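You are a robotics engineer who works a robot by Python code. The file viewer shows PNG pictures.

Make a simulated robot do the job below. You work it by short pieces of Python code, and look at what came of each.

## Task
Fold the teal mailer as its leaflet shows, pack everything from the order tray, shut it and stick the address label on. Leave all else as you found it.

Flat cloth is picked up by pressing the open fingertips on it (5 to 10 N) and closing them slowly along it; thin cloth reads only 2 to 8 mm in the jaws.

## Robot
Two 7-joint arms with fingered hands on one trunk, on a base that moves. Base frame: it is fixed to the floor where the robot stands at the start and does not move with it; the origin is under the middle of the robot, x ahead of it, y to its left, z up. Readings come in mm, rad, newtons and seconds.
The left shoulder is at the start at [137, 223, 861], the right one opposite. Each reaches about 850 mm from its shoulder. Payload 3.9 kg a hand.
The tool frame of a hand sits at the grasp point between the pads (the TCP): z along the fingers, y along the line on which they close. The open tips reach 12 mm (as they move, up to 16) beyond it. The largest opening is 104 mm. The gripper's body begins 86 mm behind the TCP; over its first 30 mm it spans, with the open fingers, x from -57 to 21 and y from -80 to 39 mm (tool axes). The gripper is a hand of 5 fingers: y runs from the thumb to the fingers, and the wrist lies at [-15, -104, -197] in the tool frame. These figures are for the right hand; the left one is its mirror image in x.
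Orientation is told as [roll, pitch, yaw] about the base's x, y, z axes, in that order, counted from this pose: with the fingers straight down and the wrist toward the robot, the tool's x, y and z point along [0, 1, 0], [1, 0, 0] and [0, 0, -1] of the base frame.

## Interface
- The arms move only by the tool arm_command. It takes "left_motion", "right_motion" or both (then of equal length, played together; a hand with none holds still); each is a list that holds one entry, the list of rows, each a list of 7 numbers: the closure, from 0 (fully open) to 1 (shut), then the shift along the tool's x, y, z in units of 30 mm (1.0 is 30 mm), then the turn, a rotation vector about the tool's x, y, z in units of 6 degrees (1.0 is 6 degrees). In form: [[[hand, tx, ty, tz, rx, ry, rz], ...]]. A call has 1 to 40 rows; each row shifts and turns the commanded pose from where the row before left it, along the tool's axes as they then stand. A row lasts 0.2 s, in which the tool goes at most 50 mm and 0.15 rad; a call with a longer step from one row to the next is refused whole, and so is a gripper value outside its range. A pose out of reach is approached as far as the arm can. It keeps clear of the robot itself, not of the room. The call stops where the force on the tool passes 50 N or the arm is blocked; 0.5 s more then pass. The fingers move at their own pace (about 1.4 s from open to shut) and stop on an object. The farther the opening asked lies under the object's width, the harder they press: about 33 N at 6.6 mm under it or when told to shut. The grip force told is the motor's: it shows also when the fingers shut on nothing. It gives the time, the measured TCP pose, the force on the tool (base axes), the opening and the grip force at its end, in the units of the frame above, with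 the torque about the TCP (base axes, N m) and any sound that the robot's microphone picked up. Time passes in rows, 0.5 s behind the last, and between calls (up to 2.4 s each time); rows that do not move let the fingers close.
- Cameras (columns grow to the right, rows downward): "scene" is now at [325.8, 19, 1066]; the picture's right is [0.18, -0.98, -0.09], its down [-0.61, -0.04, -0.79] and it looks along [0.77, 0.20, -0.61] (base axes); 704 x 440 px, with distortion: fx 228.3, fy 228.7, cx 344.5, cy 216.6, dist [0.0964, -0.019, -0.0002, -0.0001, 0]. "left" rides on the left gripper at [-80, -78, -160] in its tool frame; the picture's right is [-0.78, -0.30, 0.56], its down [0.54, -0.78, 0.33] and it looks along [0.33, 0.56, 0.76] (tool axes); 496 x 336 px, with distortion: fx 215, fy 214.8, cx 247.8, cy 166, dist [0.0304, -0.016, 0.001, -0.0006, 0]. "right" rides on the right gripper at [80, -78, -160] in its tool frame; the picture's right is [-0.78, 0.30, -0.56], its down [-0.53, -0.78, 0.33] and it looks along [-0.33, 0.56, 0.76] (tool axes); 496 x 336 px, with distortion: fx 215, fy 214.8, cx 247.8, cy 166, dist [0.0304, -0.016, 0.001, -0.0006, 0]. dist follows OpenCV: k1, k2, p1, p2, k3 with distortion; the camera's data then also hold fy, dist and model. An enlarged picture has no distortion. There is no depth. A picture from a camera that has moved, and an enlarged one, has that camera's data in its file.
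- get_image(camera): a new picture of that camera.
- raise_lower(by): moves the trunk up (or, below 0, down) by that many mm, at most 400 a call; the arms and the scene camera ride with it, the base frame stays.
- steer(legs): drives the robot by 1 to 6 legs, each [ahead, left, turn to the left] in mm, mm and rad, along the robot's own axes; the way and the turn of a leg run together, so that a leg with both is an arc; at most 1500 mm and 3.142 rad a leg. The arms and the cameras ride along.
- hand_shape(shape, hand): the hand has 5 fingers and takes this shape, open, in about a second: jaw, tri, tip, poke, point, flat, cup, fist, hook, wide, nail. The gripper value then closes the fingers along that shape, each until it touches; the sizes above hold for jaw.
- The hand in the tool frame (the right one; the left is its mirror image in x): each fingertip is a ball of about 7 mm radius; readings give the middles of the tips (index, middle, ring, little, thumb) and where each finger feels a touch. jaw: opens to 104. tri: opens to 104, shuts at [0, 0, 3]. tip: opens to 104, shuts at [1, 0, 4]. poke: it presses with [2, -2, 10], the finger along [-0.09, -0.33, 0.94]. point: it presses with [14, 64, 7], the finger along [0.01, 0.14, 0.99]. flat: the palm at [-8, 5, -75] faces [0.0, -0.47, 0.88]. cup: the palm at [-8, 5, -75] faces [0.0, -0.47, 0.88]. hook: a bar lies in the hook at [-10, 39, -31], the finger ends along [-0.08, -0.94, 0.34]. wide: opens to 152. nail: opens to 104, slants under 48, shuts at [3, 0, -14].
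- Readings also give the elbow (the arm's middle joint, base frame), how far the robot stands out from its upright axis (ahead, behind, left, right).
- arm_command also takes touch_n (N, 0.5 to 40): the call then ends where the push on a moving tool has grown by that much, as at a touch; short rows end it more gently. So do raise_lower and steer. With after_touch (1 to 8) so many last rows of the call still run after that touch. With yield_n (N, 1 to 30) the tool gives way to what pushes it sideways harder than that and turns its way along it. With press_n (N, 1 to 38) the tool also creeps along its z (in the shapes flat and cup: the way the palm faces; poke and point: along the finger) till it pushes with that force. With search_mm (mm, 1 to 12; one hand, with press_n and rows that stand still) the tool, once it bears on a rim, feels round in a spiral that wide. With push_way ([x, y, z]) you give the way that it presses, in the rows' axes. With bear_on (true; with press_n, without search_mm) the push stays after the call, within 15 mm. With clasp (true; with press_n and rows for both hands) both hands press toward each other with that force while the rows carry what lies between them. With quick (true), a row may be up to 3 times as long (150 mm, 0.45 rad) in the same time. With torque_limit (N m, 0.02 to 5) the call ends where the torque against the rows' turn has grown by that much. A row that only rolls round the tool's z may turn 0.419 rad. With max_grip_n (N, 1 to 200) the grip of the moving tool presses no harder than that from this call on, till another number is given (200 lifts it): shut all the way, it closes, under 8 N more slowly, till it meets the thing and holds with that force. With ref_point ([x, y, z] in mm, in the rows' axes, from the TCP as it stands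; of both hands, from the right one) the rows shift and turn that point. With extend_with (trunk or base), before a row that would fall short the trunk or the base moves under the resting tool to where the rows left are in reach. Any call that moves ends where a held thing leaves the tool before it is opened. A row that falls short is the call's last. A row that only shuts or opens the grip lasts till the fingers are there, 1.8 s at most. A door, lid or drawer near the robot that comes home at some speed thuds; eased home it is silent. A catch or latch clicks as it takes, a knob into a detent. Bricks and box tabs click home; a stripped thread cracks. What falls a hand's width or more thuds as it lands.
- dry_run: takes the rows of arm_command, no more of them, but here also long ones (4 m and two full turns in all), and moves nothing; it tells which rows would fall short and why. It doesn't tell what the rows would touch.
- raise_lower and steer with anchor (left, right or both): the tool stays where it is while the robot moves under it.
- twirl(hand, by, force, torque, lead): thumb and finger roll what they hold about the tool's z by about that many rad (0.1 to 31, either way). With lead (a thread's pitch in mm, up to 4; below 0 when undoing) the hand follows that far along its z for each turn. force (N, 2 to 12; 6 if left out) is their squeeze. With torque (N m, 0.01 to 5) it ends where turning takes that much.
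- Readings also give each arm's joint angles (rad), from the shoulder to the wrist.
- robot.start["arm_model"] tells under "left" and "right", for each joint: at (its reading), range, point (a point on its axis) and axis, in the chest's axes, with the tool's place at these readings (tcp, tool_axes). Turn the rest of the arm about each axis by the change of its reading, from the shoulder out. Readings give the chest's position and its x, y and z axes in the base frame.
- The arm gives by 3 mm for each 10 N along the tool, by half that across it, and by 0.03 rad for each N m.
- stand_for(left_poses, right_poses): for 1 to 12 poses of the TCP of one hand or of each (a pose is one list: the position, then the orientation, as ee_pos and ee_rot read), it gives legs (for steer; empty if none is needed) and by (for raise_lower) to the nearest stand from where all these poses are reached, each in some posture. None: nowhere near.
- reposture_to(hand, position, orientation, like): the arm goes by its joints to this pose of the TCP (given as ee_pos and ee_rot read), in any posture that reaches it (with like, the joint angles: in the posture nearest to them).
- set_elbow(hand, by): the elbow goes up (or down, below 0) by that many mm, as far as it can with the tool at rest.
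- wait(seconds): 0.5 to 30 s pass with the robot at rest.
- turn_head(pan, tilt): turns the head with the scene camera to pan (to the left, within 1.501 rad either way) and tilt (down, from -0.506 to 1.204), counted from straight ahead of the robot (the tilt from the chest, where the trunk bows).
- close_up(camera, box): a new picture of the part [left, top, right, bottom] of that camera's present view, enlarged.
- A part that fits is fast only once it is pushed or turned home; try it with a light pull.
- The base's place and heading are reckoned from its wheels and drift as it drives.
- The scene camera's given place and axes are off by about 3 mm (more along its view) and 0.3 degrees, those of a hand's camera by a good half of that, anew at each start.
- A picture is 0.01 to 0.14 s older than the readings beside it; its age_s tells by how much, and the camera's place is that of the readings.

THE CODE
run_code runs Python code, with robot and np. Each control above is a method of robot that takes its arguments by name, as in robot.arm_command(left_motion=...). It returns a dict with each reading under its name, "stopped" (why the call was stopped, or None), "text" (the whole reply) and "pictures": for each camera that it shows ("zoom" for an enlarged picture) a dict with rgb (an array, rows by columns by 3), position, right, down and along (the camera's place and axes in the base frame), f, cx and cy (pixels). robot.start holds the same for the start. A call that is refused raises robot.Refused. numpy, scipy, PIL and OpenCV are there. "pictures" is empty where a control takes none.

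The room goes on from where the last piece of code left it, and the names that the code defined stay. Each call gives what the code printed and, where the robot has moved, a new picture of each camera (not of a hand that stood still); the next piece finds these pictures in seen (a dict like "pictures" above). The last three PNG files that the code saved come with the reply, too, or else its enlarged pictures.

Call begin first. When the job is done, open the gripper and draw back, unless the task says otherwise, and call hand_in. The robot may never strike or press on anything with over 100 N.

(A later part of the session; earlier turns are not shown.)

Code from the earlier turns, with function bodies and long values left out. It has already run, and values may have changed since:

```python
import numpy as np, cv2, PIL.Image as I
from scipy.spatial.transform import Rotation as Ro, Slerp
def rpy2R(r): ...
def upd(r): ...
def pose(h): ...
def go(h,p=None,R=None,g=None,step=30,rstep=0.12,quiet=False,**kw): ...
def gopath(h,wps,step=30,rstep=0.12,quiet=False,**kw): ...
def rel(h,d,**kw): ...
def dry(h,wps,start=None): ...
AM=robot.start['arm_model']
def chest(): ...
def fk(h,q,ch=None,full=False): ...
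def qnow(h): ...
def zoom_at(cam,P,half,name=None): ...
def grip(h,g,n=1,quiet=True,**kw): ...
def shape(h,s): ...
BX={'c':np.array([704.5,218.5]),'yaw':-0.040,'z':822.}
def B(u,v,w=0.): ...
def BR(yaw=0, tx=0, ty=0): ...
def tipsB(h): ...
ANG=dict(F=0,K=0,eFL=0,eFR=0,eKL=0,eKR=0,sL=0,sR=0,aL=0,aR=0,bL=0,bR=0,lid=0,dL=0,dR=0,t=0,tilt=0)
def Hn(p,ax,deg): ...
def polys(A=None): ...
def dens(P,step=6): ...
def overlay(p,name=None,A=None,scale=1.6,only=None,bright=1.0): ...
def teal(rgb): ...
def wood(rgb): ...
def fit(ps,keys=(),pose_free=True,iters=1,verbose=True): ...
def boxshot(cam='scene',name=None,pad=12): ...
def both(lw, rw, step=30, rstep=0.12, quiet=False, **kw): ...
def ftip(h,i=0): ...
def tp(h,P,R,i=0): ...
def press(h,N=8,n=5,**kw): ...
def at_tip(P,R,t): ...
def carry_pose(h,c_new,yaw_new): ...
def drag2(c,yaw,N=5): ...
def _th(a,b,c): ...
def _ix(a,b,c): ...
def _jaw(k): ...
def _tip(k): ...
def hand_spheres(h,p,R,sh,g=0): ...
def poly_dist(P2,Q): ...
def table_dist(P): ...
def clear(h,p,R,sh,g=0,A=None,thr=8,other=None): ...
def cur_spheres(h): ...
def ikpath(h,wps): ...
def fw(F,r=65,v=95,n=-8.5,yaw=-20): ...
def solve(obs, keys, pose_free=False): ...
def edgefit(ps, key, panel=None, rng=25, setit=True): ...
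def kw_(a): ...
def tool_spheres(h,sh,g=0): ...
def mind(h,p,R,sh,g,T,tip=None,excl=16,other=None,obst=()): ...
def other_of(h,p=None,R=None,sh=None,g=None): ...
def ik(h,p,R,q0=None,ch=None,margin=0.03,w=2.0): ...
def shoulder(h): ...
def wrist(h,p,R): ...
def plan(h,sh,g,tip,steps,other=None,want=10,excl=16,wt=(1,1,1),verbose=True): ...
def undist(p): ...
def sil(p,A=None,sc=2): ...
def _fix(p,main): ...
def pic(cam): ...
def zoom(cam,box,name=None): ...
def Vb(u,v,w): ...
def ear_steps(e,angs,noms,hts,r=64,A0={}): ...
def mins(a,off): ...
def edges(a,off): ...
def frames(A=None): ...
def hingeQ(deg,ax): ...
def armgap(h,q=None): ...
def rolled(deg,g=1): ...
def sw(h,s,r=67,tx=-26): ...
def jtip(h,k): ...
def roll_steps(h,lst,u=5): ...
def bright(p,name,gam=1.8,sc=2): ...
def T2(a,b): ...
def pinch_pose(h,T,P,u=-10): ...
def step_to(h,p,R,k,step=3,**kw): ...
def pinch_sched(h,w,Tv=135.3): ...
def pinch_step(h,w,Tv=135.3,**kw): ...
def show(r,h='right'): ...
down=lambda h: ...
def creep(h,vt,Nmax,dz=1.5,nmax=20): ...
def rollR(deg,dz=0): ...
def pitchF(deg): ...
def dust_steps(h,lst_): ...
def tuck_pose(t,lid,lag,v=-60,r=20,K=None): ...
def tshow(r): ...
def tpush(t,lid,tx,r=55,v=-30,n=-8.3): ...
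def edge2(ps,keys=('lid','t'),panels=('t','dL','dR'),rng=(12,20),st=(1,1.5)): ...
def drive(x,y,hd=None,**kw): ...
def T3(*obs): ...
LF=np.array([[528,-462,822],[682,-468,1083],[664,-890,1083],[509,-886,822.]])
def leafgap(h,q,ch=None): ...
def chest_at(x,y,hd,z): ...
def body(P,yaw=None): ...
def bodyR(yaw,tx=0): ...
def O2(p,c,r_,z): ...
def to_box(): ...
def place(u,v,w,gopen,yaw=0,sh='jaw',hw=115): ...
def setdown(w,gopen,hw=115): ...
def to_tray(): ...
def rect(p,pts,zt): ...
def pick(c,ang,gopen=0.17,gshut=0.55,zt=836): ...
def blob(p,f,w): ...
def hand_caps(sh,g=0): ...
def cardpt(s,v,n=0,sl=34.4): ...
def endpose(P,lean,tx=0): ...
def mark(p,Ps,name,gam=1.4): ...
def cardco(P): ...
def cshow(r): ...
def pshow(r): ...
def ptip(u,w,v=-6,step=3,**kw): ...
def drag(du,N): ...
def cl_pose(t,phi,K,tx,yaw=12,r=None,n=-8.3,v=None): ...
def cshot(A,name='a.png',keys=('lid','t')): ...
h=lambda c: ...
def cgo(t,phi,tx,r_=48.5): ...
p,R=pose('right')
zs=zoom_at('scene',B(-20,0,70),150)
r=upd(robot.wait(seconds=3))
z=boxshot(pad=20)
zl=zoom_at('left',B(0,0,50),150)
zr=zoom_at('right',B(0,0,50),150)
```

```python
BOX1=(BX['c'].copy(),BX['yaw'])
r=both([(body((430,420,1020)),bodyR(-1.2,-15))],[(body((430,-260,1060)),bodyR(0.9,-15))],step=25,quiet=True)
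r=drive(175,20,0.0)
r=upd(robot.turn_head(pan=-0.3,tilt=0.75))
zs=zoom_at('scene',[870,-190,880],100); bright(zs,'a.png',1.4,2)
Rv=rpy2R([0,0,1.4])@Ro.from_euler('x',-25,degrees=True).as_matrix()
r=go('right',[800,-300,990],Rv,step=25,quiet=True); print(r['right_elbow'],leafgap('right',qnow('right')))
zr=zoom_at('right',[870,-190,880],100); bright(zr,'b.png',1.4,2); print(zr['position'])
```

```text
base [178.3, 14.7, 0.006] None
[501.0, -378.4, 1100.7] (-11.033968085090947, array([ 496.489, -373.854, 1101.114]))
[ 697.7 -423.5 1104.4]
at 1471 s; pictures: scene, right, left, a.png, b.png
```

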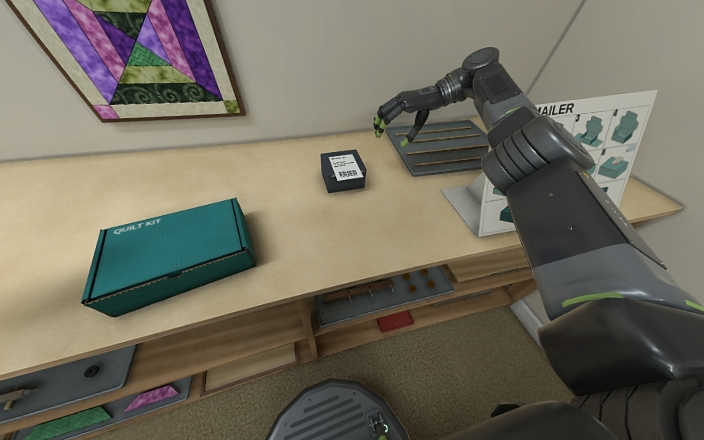

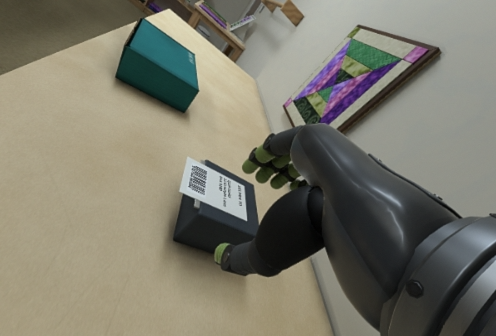

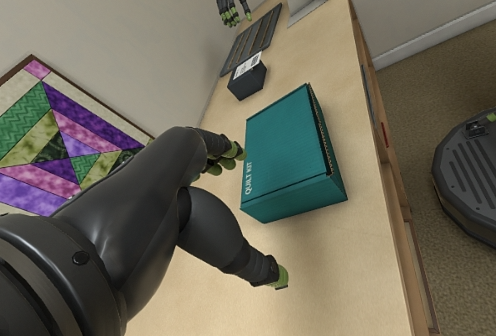

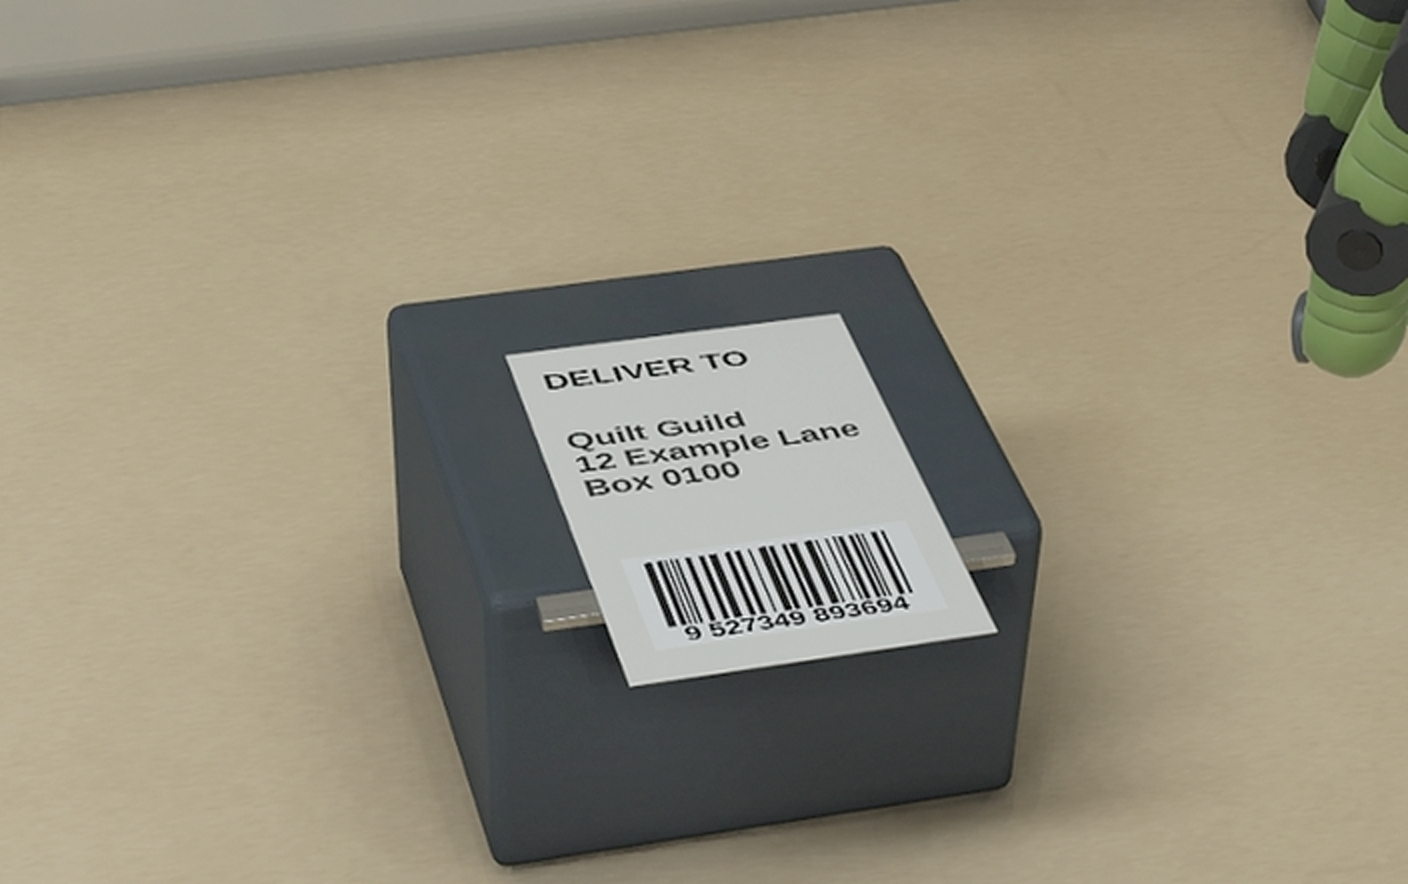

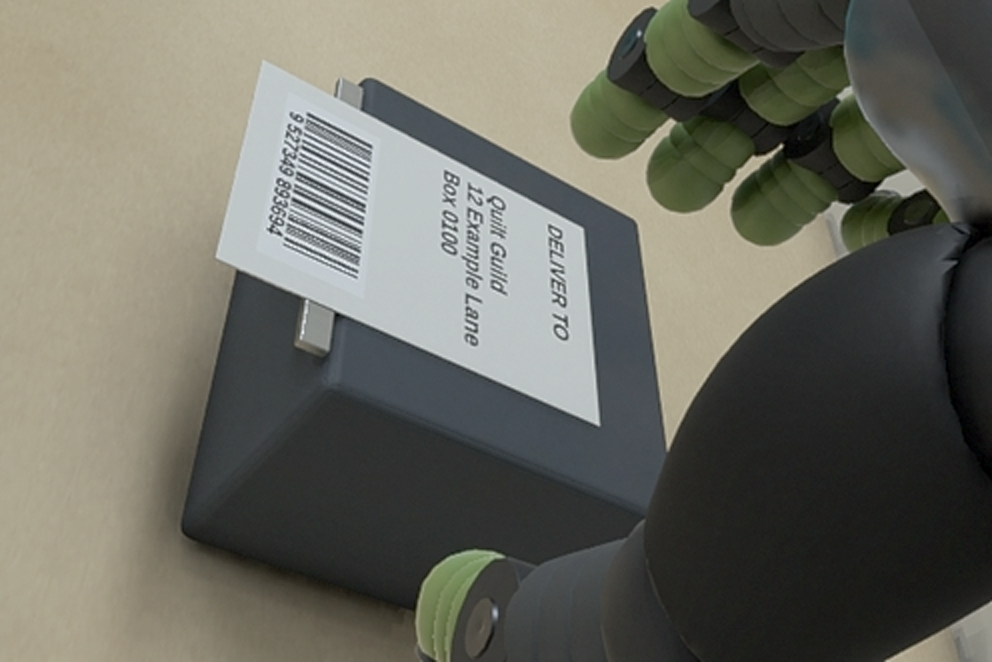

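```python
print(r['right_contact_force'],r['stopped'],[l for l in r['text'].split('\n') if 'heard' in l])
r=rel('right',[-10,50,50],step=12,quiet=True); print(leafgap('right',qnow('right')))
r=go('right',[690,-130,1050],rpy2R([0,0,0.8])@Ro.from_euler('x',-15,degrees=True).as_matrix(),step=20,quiet=True); print(leafgap('right',qnow('right')))
LB=[T3((zs,629,686),(zr,264,61)),T3((zs,998,632),(zr,215,258)),T3((zs,839,313),(zr,601,425)),T3((zs,505,355),(zr,584,226))]
for x in LB: print(x)
print('bar',T3((zs,1013,558),(zr,296,343)),T3((zs,1003,533),(zr,330,350)),'top front right',T3((zs,1040,520),(zr,328,385)),'bottom front right',T3((zs,1010,785),(zr,183,530)))
p=pic('scene'); zq=zoom_at('scene',[600,-560,930],230); mark(zq,[LF[0],LF[1],[720,-467,820],LF[2],LF[3]],'a.png')
```

```text
[-0.6, -0.6, 0.3] None []
(30.430146445791536, array([ 479.805, -400.233, 1103.449]))
(173.78921055994996, array([ 406.425, -470.201, 1122.155]))
(array([ 777.1, -144.8,  896.8]), array([0.3, 0.3]))
(array([ 774.4, -221.4,  896.7]), array([0.2, 0.2]))
(array([ 889.4, -225.1,  896.8]), array([0.5, 0.5]))
(array([ 891.2, -148.4,  897.5]), array([0.6, 0.6]))
bar (array([ 798.7, -234. ,  894.2]), array([0.1, 0.1])) (array([ 806.3, -234.1,  895.6]), array([0.5, 0.5])) top front right (array([ 807.5, -243.3,  895.4]), array([0.4, 0.4])) bottom front right (array([ 806.9, -243.2,  823.1]), array([0.6, 0.6]))
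at 1480 s; pictures: scene, right, a.png
```

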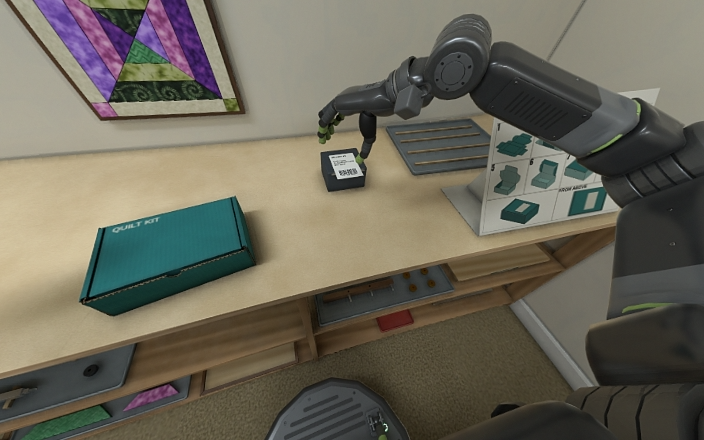

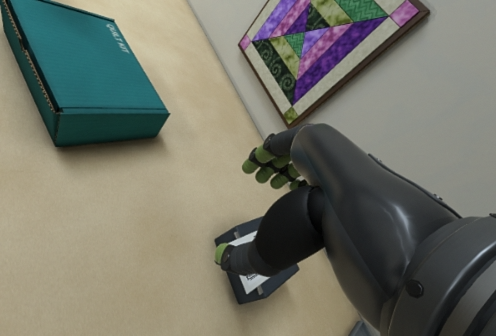

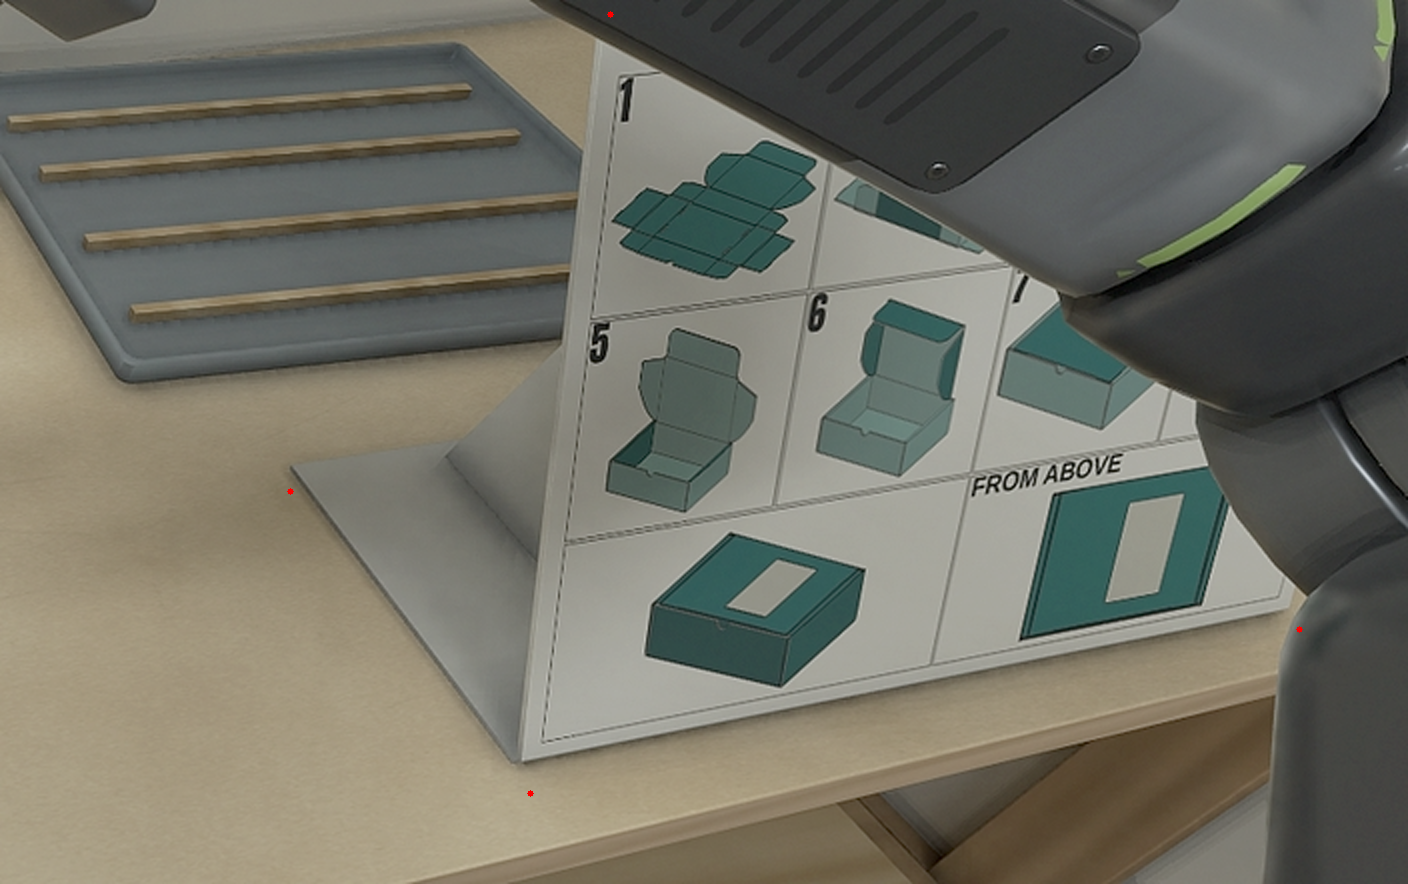

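```python
import inspect
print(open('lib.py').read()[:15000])
r=robot.wait(seconds=0.5)
print(r['text'])
```

```text
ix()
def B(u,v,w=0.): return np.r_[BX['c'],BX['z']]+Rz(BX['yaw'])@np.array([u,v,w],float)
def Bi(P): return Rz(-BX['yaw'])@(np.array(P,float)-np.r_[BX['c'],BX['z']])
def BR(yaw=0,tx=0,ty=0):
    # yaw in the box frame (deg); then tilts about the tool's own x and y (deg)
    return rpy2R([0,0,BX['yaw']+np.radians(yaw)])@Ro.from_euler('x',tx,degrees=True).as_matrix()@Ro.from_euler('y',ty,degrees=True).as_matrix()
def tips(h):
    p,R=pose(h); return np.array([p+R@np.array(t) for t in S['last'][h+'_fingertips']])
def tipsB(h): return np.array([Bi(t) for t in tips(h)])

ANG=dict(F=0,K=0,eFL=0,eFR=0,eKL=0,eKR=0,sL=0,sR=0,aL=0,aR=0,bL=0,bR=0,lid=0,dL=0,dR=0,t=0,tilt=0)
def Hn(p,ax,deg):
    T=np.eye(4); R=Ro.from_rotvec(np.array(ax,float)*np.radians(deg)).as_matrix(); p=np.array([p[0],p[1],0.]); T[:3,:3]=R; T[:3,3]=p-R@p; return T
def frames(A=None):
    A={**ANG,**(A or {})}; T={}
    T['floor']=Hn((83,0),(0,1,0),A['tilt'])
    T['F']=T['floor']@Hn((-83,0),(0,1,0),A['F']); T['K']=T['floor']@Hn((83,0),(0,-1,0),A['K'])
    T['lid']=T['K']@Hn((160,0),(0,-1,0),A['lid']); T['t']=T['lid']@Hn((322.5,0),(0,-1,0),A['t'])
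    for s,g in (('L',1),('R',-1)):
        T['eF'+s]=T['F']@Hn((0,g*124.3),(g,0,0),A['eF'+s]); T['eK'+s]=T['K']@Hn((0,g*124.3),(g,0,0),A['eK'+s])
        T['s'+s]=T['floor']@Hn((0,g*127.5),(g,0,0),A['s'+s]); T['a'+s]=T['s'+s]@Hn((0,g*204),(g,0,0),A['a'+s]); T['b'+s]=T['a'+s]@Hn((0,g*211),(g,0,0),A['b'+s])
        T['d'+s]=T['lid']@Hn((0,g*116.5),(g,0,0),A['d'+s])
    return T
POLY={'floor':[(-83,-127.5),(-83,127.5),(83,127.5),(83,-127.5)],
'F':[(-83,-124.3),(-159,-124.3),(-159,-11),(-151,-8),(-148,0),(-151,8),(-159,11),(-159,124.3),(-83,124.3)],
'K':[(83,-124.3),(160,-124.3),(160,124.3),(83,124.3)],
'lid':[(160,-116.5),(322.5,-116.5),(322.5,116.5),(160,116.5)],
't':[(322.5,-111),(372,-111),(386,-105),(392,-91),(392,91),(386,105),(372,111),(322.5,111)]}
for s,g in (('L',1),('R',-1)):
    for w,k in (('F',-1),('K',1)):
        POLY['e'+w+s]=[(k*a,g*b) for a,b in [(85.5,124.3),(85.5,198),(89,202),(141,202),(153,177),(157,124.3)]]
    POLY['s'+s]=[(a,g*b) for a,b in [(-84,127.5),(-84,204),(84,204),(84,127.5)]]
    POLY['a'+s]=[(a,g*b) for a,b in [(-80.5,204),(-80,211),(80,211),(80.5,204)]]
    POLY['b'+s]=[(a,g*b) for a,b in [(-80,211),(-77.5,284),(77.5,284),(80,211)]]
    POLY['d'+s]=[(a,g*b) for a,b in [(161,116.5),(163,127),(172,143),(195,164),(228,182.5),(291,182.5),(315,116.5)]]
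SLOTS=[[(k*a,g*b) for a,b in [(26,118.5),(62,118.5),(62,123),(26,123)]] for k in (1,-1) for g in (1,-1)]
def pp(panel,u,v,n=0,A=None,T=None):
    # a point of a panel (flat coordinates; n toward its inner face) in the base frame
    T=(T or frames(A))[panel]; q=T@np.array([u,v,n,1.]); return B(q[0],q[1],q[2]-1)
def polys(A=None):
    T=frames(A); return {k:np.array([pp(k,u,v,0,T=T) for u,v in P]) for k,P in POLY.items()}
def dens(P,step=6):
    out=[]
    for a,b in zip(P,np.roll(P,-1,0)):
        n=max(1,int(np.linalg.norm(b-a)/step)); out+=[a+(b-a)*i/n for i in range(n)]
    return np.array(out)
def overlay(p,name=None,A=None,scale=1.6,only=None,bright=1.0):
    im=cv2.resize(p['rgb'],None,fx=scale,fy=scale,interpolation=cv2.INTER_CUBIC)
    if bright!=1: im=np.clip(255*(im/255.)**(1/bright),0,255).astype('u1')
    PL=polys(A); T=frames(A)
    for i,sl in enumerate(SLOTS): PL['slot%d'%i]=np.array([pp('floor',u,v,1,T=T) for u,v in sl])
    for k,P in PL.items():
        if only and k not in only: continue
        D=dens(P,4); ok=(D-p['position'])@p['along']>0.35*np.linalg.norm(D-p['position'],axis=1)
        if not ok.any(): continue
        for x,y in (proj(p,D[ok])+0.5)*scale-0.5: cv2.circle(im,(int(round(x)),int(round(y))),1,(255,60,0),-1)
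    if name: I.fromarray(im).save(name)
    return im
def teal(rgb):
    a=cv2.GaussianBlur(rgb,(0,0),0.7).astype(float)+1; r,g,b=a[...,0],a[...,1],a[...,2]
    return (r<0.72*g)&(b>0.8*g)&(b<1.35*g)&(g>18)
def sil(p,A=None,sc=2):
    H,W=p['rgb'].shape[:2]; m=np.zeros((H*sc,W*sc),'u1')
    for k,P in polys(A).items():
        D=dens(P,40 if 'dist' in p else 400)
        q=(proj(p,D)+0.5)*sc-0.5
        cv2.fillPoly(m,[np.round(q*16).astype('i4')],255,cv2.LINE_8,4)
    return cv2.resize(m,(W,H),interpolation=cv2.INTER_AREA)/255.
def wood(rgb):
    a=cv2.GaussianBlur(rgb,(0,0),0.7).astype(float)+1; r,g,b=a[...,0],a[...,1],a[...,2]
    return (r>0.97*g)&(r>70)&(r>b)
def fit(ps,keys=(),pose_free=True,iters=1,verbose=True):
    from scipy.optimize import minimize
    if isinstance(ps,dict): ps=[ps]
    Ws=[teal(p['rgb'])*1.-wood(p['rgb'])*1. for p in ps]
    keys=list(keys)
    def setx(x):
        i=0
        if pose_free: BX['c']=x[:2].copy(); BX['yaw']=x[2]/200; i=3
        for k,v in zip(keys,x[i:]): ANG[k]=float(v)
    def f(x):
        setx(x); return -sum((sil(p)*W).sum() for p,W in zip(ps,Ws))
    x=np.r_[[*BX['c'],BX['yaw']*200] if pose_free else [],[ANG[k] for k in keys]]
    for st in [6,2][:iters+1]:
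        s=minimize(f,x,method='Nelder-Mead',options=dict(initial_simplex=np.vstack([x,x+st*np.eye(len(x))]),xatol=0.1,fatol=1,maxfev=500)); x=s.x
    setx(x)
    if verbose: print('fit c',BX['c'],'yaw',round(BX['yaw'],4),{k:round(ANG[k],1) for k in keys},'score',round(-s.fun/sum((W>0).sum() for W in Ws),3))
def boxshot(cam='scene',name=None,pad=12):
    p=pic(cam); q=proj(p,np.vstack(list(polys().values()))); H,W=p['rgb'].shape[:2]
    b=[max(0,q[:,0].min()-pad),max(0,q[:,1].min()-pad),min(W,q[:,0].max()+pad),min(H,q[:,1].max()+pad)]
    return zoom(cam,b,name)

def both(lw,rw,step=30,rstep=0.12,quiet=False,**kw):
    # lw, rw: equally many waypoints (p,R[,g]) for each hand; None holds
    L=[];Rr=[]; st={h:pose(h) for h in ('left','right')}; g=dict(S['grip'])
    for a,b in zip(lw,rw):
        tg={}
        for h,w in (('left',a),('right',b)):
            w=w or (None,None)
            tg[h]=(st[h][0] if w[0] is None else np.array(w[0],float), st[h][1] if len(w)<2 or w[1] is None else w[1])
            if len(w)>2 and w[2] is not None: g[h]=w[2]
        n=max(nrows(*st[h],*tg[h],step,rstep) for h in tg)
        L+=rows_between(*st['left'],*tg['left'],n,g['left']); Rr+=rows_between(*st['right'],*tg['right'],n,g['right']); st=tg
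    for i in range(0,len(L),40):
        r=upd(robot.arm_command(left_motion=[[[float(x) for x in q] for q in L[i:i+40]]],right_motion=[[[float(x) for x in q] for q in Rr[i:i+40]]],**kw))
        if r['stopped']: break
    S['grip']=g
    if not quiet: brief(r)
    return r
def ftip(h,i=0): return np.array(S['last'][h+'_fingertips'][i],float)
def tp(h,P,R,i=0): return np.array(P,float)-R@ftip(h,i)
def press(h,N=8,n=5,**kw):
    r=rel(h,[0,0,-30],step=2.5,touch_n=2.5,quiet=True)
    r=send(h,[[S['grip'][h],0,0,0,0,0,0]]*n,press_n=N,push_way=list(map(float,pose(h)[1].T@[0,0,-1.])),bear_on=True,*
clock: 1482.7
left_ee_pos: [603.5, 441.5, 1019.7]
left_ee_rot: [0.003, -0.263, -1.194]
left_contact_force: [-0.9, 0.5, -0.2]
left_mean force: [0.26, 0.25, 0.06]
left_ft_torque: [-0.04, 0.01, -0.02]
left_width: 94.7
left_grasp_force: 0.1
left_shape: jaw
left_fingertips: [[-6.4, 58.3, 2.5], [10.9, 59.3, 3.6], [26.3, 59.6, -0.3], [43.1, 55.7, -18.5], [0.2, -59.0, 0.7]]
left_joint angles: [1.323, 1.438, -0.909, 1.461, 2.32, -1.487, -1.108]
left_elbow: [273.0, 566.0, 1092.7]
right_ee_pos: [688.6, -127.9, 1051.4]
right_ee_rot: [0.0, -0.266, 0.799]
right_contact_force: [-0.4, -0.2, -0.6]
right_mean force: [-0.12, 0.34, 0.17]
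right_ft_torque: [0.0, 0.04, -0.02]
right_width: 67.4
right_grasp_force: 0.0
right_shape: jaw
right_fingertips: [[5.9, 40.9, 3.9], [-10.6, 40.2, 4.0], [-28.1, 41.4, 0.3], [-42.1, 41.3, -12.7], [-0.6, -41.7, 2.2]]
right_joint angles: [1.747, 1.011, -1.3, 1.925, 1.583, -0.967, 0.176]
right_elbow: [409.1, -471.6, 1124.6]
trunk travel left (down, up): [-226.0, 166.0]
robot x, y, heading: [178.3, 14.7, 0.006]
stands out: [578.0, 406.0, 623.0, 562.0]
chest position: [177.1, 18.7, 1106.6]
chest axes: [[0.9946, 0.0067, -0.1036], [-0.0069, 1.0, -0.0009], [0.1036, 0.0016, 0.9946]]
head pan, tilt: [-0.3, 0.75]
at 1483 s; pictures: scene
```

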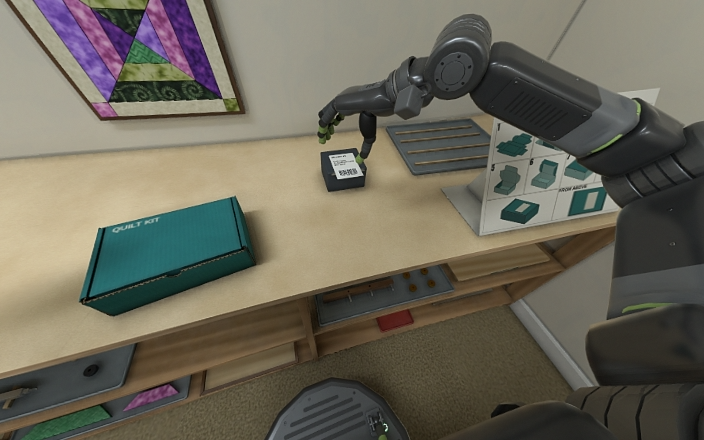

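```python
s=open('lib.py').read()
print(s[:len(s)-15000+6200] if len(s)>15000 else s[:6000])
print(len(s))
z=zoom('scene',[470,90,670,245],'leaf.png')
z2=zoom('scene',[300,130,390,200],'lab.png')
```

```text
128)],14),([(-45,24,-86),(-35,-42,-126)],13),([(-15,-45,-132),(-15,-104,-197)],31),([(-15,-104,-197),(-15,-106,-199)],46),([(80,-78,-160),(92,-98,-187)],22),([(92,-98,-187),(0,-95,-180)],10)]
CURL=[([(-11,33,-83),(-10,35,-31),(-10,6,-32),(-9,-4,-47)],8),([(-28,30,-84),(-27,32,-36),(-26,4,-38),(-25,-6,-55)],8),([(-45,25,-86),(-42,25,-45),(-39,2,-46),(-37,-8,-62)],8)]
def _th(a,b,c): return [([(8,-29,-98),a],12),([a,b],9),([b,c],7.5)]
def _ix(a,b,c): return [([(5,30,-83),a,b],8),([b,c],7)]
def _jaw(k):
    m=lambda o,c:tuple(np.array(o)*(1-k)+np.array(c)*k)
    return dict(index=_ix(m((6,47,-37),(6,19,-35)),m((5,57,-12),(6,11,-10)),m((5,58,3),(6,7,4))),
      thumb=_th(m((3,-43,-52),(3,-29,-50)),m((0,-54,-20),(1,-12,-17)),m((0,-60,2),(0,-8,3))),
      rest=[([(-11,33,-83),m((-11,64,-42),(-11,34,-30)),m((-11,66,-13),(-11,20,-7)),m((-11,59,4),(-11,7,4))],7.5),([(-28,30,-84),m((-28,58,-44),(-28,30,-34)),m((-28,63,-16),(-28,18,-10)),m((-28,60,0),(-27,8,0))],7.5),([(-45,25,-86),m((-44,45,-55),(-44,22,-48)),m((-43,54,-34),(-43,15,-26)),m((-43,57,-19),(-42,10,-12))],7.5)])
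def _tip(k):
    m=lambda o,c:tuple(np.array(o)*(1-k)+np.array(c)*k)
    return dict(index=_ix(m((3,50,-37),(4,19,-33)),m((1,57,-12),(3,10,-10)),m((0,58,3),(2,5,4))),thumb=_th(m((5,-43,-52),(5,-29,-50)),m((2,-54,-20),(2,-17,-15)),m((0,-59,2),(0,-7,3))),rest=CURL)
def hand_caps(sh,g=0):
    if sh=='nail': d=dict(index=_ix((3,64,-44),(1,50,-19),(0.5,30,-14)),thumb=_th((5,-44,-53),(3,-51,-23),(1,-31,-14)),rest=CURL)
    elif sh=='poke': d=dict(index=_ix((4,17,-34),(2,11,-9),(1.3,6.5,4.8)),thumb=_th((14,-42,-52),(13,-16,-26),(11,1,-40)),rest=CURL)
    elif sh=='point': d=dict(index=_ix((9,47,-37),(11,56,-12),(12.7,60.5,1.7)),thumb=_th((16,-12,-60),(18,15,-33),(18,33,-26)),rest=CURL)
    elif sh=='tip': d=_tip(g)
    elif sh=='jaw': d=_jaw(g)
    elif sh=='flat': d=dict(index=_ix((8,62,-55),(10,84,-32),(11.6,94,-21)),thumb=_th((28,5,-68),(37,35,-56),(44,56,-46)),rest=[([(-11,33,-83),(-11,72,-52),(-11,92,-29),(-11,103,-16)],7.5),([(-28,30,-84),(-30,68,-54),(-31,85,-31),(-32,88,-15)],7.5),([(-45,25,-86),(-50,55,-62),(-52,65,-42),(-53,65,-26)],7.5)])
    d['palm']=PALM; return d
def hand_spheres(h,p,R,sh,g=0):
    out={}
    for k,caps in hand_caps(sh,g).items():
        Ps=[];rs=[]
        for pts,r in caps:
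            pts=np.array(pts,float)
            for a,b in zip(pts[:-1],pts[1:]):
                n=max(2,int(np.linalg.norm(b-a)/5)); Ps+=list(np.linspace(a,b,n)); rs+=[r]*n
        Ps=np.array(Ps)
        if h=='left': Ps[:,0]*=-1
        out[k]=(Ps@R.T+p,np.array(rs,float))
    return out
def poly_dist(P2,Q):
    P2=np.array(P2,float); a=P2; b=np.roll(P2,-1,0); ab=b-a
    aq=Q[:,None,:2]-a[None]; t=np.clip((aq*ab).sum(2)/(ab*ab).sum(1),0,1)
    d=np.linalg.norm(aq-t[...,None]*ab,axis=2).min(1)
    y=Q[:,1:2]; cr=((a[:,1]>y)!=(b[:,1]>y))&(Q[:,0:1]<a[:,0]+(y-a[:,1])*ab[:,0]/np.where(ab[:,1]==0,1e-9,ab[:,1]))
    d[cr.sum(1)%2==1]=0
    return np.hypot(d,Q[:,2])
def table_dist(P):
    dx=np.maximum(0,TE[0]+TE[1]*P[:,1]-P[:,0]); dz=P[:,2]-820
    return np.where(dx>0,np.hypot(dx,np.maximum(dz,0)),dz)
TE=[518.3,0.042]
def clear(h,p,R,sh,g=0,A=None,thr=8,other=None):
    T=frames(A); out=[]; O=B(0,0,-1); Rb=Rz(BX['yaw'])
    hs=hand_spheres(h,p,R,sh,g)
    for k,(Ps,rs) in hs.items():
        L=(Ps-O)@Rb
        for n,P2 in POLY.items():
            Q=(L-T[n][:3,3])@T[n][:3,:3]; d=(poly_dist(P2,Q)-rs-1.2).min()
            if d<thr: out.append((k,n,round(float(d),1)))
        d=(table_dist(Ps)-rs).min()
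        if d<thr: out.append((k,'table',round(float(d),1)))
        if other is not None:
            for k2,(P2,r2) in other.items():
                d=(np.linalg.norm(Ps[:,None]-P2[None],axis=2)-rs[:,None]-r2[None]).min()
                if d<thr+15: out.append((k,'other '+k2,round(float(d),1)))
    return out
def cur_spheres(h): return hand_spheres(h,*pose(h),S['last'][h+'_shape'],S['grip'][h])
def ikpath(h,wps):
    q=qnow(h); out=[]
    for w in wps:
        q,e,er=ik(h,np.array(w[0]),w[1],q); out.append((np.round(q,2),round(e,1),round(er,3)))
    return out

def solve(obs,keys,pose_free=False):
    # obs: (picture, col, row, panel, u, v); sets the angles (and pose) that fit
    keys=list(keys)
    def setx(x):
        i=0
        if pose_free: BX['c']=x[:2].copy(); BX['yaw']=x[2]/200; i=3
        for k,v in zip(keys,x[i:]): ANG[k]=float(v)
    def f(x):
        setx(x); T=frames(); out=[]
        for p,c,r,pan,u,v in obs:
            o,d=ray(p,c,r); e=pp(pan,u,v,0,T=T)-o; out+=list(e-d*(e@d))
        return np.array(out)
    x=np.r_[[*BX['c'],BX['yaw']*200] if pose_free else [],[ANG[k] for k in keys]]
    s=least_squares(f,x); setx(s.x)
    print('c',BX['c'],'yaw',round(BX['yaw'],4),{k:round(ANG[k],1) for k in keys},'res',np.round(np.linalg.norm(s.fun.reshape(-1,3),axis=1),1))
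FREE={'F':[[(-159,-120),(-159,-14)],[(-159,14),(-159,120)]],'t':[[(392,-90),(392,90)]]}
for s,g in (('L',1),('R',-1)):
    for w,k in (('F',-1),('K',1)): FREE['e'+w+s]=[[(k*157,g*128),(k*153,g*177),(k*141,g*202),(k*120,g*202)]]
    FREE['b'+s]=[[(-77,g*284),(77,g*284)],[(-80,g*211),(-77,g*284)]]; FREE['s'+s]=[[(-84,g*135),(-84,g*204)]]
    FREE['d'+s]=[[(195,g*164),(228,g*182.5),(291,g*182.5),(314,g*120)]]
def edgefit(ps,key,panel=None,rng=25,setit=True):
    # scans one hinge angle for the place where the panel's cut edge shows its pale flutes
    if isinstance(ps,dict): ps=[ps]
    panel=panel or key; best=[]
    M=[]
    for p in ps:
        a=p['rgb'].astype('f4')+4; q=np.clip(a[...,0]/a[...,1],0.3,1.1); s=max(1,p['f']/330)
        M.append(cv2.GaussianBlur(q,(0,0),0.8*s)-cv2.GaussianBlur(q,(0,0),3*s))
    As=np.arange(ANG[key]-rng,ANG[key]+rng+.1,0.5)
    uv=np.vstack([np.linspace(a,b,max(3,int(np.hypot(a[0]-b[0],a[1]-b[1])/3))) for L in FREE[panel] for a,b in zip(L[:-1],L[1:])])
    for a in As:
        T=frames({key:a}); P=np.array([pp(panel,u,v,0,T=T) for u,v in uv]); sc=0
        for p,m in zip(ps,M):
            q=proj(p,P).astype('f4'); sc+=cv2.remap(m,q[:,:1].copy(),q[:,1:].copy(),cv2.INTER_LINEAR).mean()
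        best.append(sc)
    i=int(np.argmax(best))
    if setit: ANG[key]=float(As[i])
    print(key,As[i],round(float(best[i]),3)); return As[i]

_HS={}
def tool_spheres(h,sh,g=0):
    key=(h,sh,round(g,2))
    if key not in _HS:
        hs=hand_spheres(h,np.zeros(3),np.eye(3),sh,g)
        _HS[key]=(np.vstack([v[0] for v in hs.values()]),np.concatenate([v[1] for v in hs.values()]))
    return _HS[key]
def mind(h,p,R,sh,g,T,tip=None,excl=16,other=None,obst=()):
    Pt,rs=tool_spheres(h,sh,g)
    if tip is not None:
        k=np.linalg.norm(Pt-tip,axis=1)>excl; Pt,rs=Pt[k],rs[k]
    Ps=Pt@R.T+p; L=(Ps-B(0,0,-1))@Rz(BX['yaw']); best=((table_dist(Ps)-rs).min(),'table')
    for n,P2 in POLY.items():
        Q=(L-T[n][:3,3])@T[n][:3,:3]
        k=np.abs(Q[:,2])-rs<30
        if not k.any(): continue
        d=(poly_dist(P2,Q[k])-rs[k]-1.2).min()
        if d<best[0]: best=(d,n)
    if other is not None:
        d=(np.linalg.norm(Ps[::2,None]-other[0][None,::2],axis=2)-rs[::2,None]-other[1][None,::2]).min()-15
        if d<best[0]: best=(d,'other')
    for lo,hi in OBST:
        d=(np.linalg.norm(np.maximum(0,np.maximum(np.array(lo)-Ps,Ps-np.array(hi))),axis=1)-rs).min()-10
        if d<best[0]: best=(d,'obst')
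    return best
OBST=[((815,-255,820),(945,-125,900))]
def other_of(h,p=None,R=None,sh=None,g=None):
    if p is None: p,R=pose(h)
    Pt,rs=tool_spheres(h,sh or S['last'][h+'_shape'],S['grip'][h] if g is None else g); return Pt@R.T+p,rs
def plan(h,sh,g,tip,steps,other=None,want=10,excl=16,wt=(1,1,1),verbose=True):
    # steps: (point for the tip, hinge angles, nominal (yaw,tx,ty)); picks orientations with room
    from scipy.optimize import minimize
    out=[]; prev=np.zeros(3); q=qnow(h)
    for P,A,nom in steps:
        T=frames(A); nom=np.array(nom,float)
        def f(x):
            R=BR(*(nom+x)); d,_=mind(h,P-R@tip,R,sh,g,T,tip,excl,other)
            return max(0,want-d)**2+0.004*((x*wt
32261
at 1487 s; pictures: leaf.png, lab.png
```

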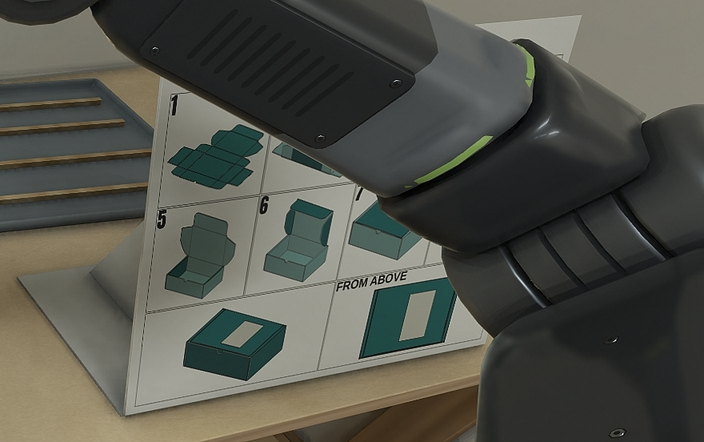

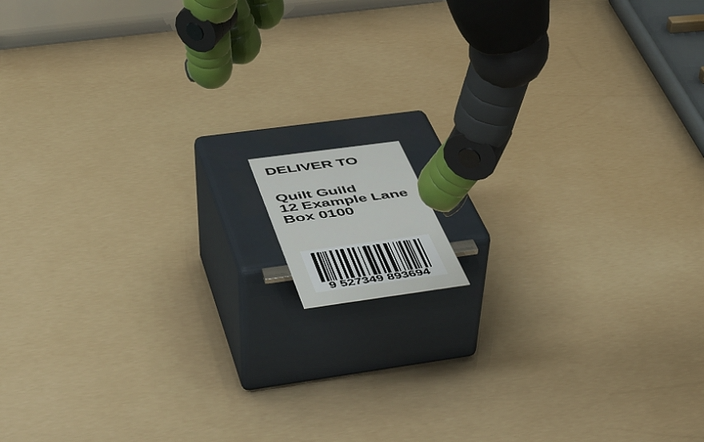

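```python
upd(r)
print(np.round(AM['right']['range'],2), shoulder('right'), chest()[0])
LY=-0.032
def LR(tx,yaw=LY): return rpy2R([0,0,yaw])@Ro.from_euler('x',tx,degrees=True).as_matrix()
LN=np.array([775.8,-183.1,896.8]); LD=np.array([np.cos(LY),np.sin(LY),0])
PIN=LN+11*LD
for tx in (-62,-65,-68):
    R=LR(tx); p=PIN-R@np.array([0,0,3.5]); print(tx,np.round(wrist('right',p,R)),clear('right',p,R,'tip',0.75,thr=40))
R=LR(-64); p=PIN-R@np.array([0,0,3.5])
for bx,by in ((178,15),(130,15),(130,80),(90,80),(130,140),(178,140)):
  for z in (1106,1020,940):
    ch=chest_at(bx,by,0.006,z)
    q,e,er=ik('right',p,R,None,ch)
    q2,e2,er2=ik('right',p-60*LD,R,q,ch)
    pts=fk('right',q,ch,full=True)[2]
    print(bx,by,z,np.round(q,2),round(e,1),round(er,3),'|',round(e2,1),round(er2,3),'elbow',np.round(pts[3]),'leaf',leafgap('right',q,ch))
print(robot.stand_for(right_poses=[list(map(float,np.r_[p,0,np.radians(-64),LY]))])['text'])
```

```text
[[-1.15  2.97]
 [-0.4   2.57]
 [-2.57  2.57]
 [ 0.03  2.51]
 [-2.86  2.86]
 [-2.01  2.01]
 [-3.    3.  ]] [ 215.199 -204.054 1102.59 ] [ 177.1   18.7 1106.6]
-62 [ 561. -191.  899.] [('palm', 'table', 32.3)]
-65 [ 561. -191.  887.] [('palm', 'table', 20.3)]
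-68 [ 562. -191.  875.] [('palm', 'table', 8.4)]
178 15 1106 [ 1.    0.85 -1.43  1.88 -0.83 -1.16  1.89] 0.1 0.0 | 0.0 0.0 elbow [ 402. -439.  962.] leaf (107.2015409833129, array([ 401.648, -439.489,  962.321]))
178 15 1020 [ 1.05  0.89 -1.24  2.03 -0.61 -1.12  1.65] 0.0 0.0 | 0.0 0.0 elbow [ 402. -449.  894.] leaf (79.77892939880533, array([ 401.566, -449.416,  894.171]))
178 15 940 [ 1.11  0.88 -1.05  2.1  -0.37 -1.11  1.4 ] 0.0 0.0 | 0.0 0.0 elbow [ 412. -447.  826.] leaf (54.401655335497296, array([ 411.612, -447.305,  826.33 ]))
130 15 1106 [ 1.03  0.77 -1.37  1.7  -0.83 -1.04  1.91] 0.1 0.0 | 0.0 0.0 elbow [ 372. -420.  957.] leaf (127.33536526547374, array([ 372.43 , -419.733,  957.274]))
130 15 1020 [ 1.06  0.8  -1.18  1.85 -0.61 -1.    1.64] 0.0 0.0 | 0.0 0.0 elbow [ 372. -429.  885.] leaf (101.69696885955614, array([ 372.152, -428.793,  885.091]))
130 15 940 [ 1.09  0.77 -0.98  1.92 -0.37 -0.99  1.36] 0.0 0.0 | 0.0 0.0 elbow [ 382. -424.  813.] leaf (84.44226530563952, array([ 382.197, -423.709,  812.895]))
130 80 1106 [ 0.37  0.04  0.12  1.69  0.39 -0.22 -0.35] 0.0 0.0 | 0.0 0.0 elbow [ 276. -159.  792.] leaf (217.34670125577156, array([ 275.573, -158.646,  792.407]))
130 80 1020 [ 0.48  0.15  0.04  1.84  0.06 -0.46  0.07] 0.0 0.0 | 0.0 0.0 elbow [ 308. -191.  723.] leaf (217.35141469713523, array([ 307.979, -190.686,  723.121]))
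130 80 940 [ 0.79  0.74 -0.52  1.91 -0.26 -0.75  1.05] 0.1 0.0 | 0.0 0.0 elbow [ 343. -354.  756.] leaf (143.47824482167482, array([ 343.073, -354.085,  756.099]))
90 80 1106 [ 0.48  0.05  0.1   1.52  0.43 -0.17 -0.4 ] 0.0 0.0 | 0.0 0.0 elbow [ 271. -162.  807.] leaf (217.33983427507036, array([ 270.58 , -161.677,  807.076]))
90 80 1020 [ 0.58  0.13  0.03  1.67  0.08 -0.4   0.04] 0.0 0.0 | 0.0 0.0 elbow [ 298. -186.  739.] leaf (217.34335719382722, array([ 298.277, -185.549,  738.801]))
90 80 940 [ 0.86  0.64 -0.51  1.74 -0.25 -0.66  0.98] 0.2 0.0 | 0.0 0.0 elbow [ 328. -329.  754.] leaf (161.92565829430663, array([ 327.57 , -329.433,  754.359]))
130 140 1106 [ 0.36  0.23  0.12  1.64  0.55 -0.19 -0.33] 0.0 0.0 | 0.0 0.0 elbow [ 273. -160.  801.] leaf (217.3522234793927, array([ 272.737, -159.629,  800.676]))
130 140 1020 [ 0.47  0.3   0.09  1.79  0.27 -0.42  0.02] 0.0 0.0 | 0.0 0.0 elbow [ 302. -180.  733.] leaf (217.35947112523394, array([ 302.075, -180.057,  732.753]))
130 140 940 [ 0.64  0.63 -0.17  1.86  0.02 -0.59  0.62] 0.1 0.0 | 0.0 0.0 elbow [ 324. -273.  719.] leaf (190.41276754681442, array([ 324.357, -273.047,  719.165]))
178 140 1106 [ 0.22  0.22  0.17  1.82  0.54 -0.23 -0.31] 0.0 0.0 | 0.0 0.0 elbow [ 277. -156.  788.] leaf (217.3618000849097, array([ 277.366, -156.338,  788.151]))
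178 140 1020 [ 0.34  0.29  0.16  1.97  0.3  -0.48  0.01] 0.0 0.0 | 0.0 0.0 elbow [ 312. -179.  717.] leaf (217.36841461011778, array([ 312.242, -178.778,  717.345]))
178 140 940 [ 0.5   0.5   0.04  2.04  0.17 -0.68  0.34] 0.0 0.0 | 0.0 0.0 elbow [ 348. -241.  680.] leaf (202.1486951549913, array([ 348.046, -240.564,  680.389]))
legs: []
by: 0.0
at 1489 s; pictures: scene
```

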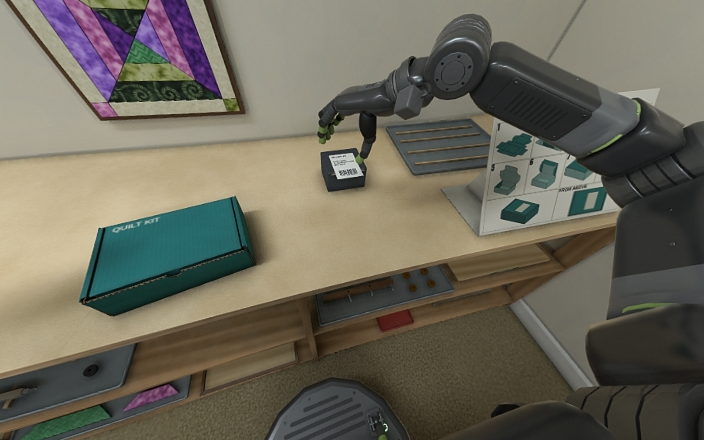

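```python
RP=LR(-64); PP=PIN-RP@np.array([0,0,3.5])
p0,R0_=pose('right')
wps=[(np.array([690,-140,1020.]),LR(-40,0.4)),(PP-70*LD+[0,0,50],RP)]
q=qnow('right'); prev=(p0,R0_); ok=True
for w in wps:
    for t in np.linspace(0.25,1,4):
        R=prev[1]@Ro.from_rotvec(t*Ro.from_matrix(prev[1].T@w[1]).as_rotvec()).as_matrix(); p=prev[0]+t*(w[0]-prev[0])
        q,e,er=ik('right',p,R,q); g=leafgap('right',q); print(np.round(q,2),round(e,1),round(g[0]),np.round(g[1]),np.round(wrist('right',p,R)))
        ok&=g[0]>40 and e<3
    prev=w
print(dry('right',wps))
if ok:
    r=gopath('right',wps,step=20,rstep=0.08); print(r['right_elbow'],leafgap('right',qnow('right')))
```

```text
[ 1.69  1.08 -1.3   2.03  1.38 -0.85  0.36] 0.0 178 [ 389. -482. 1112.] [ 568. -249. 1189.]
[ 1.6   1.13 -1.28  2.14  1.09 -0.78  0.61] 0.0 182 [ 375. -491. 1098.] [ 545. -248. 1162.]
[ 1.47  1.16 -1.23  2.24  0.76 -0.77  0.88] 0.0 183 [ 365. -495. 1080.] [ 524. -242. 1134.]
[ 1.32  1.16 -1.17  2.31  0.43 -0.81  1.13] 0.0 181 [ 359. -496. 1060.] [ 506. -234. 1104.]
[ 1.16  1.14 -1.15  2.34  0.07 -0.89  1.31] 0.0 174 [ 355. -493. 1035.] [ 495. -225. 1065.]
[ 1.02  1.09 -1.15  2.34 -0.25 -0.99  1.45] 0.0 164 [ 354. -486. 1008.] [ 489. -215. 1024.]
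[ 0.9   1.03 -1.16  2.29 -0.54 -1.1   1.56] 0.0 153 [ 355. -475.  980.] [ 487. -202.  983.]
[ 0.81  0.96 -1.19  2.21 -0.79 -1.21  1.65] 0.0 143 [ 356. -460.  954.] [ 491. -189.  941.]
every row is in reach
right fingertips at the last pose, as now bent (base frame): [[736.0, -178.0, 981.0], [735.0, -195.0, 980.0], [732.0, -212.0, 984.0], [720.0, -225.0, 989.0], [698.0, -183.0, 907.0]]
right pos [714.9, -184.1, 946.0] rot [-0.007, -1.113, -0.026] F [0.7, -0.2, -0.2] T [-0.02, -0.02, 0.0] w 67.4 gf 0.1
  stopped: None | right joints allow a turn about the tool's z of: [2.443, -1.92]
[359.2, -463.0, 966.5] (145.79520644810066, array([ 355.738, -462.841,  964.392]))
at 1496 s; pictures: scene, right
```

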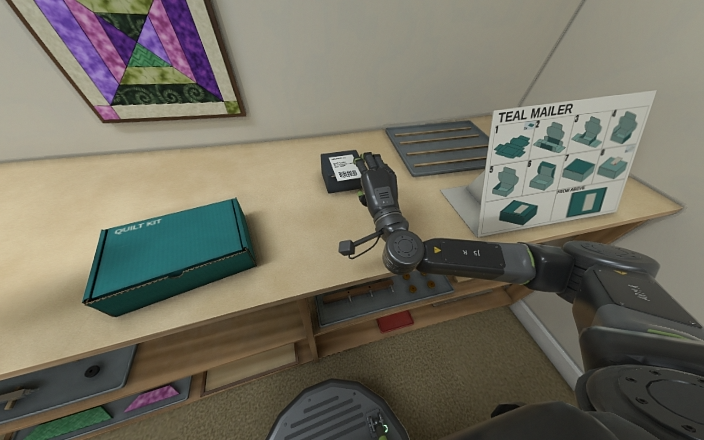

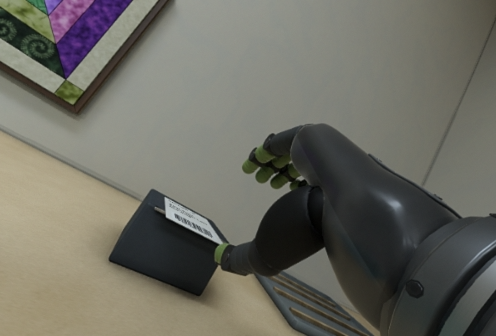

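```python
shape('right','tri'); r=grip('right',0.68,n=3,max_grip_n=200)
print(r['right_width'],r['right_fingertips'])
zl=zoom('scene',[478,135,645,238],'leaf.png')
LC=np.array([[777.1,-144.8,896.8],[774.4,-221.4,896.8],[889.4,-225.1,896.8],[891.2,-148.4,896.8]])
zr=zoom_at('right',LN+30*LD,60); mark(zr,LC,'zr.png')
zs=zoom_at('scene',LN+50*LD,70); mark(zs,LC,'zs.png')
```

```text
33.7 [[8.4, 22.8, 4.2], [-8.7, 23.8, 3.9], [-25.2, -7.5, -54.6], [-35.4, -8.0, -62.8], [-0.2, -24.0, 1.8]]
at 1507 s; pictures: scene, right, leaf.png, zr.png, zs.png
```

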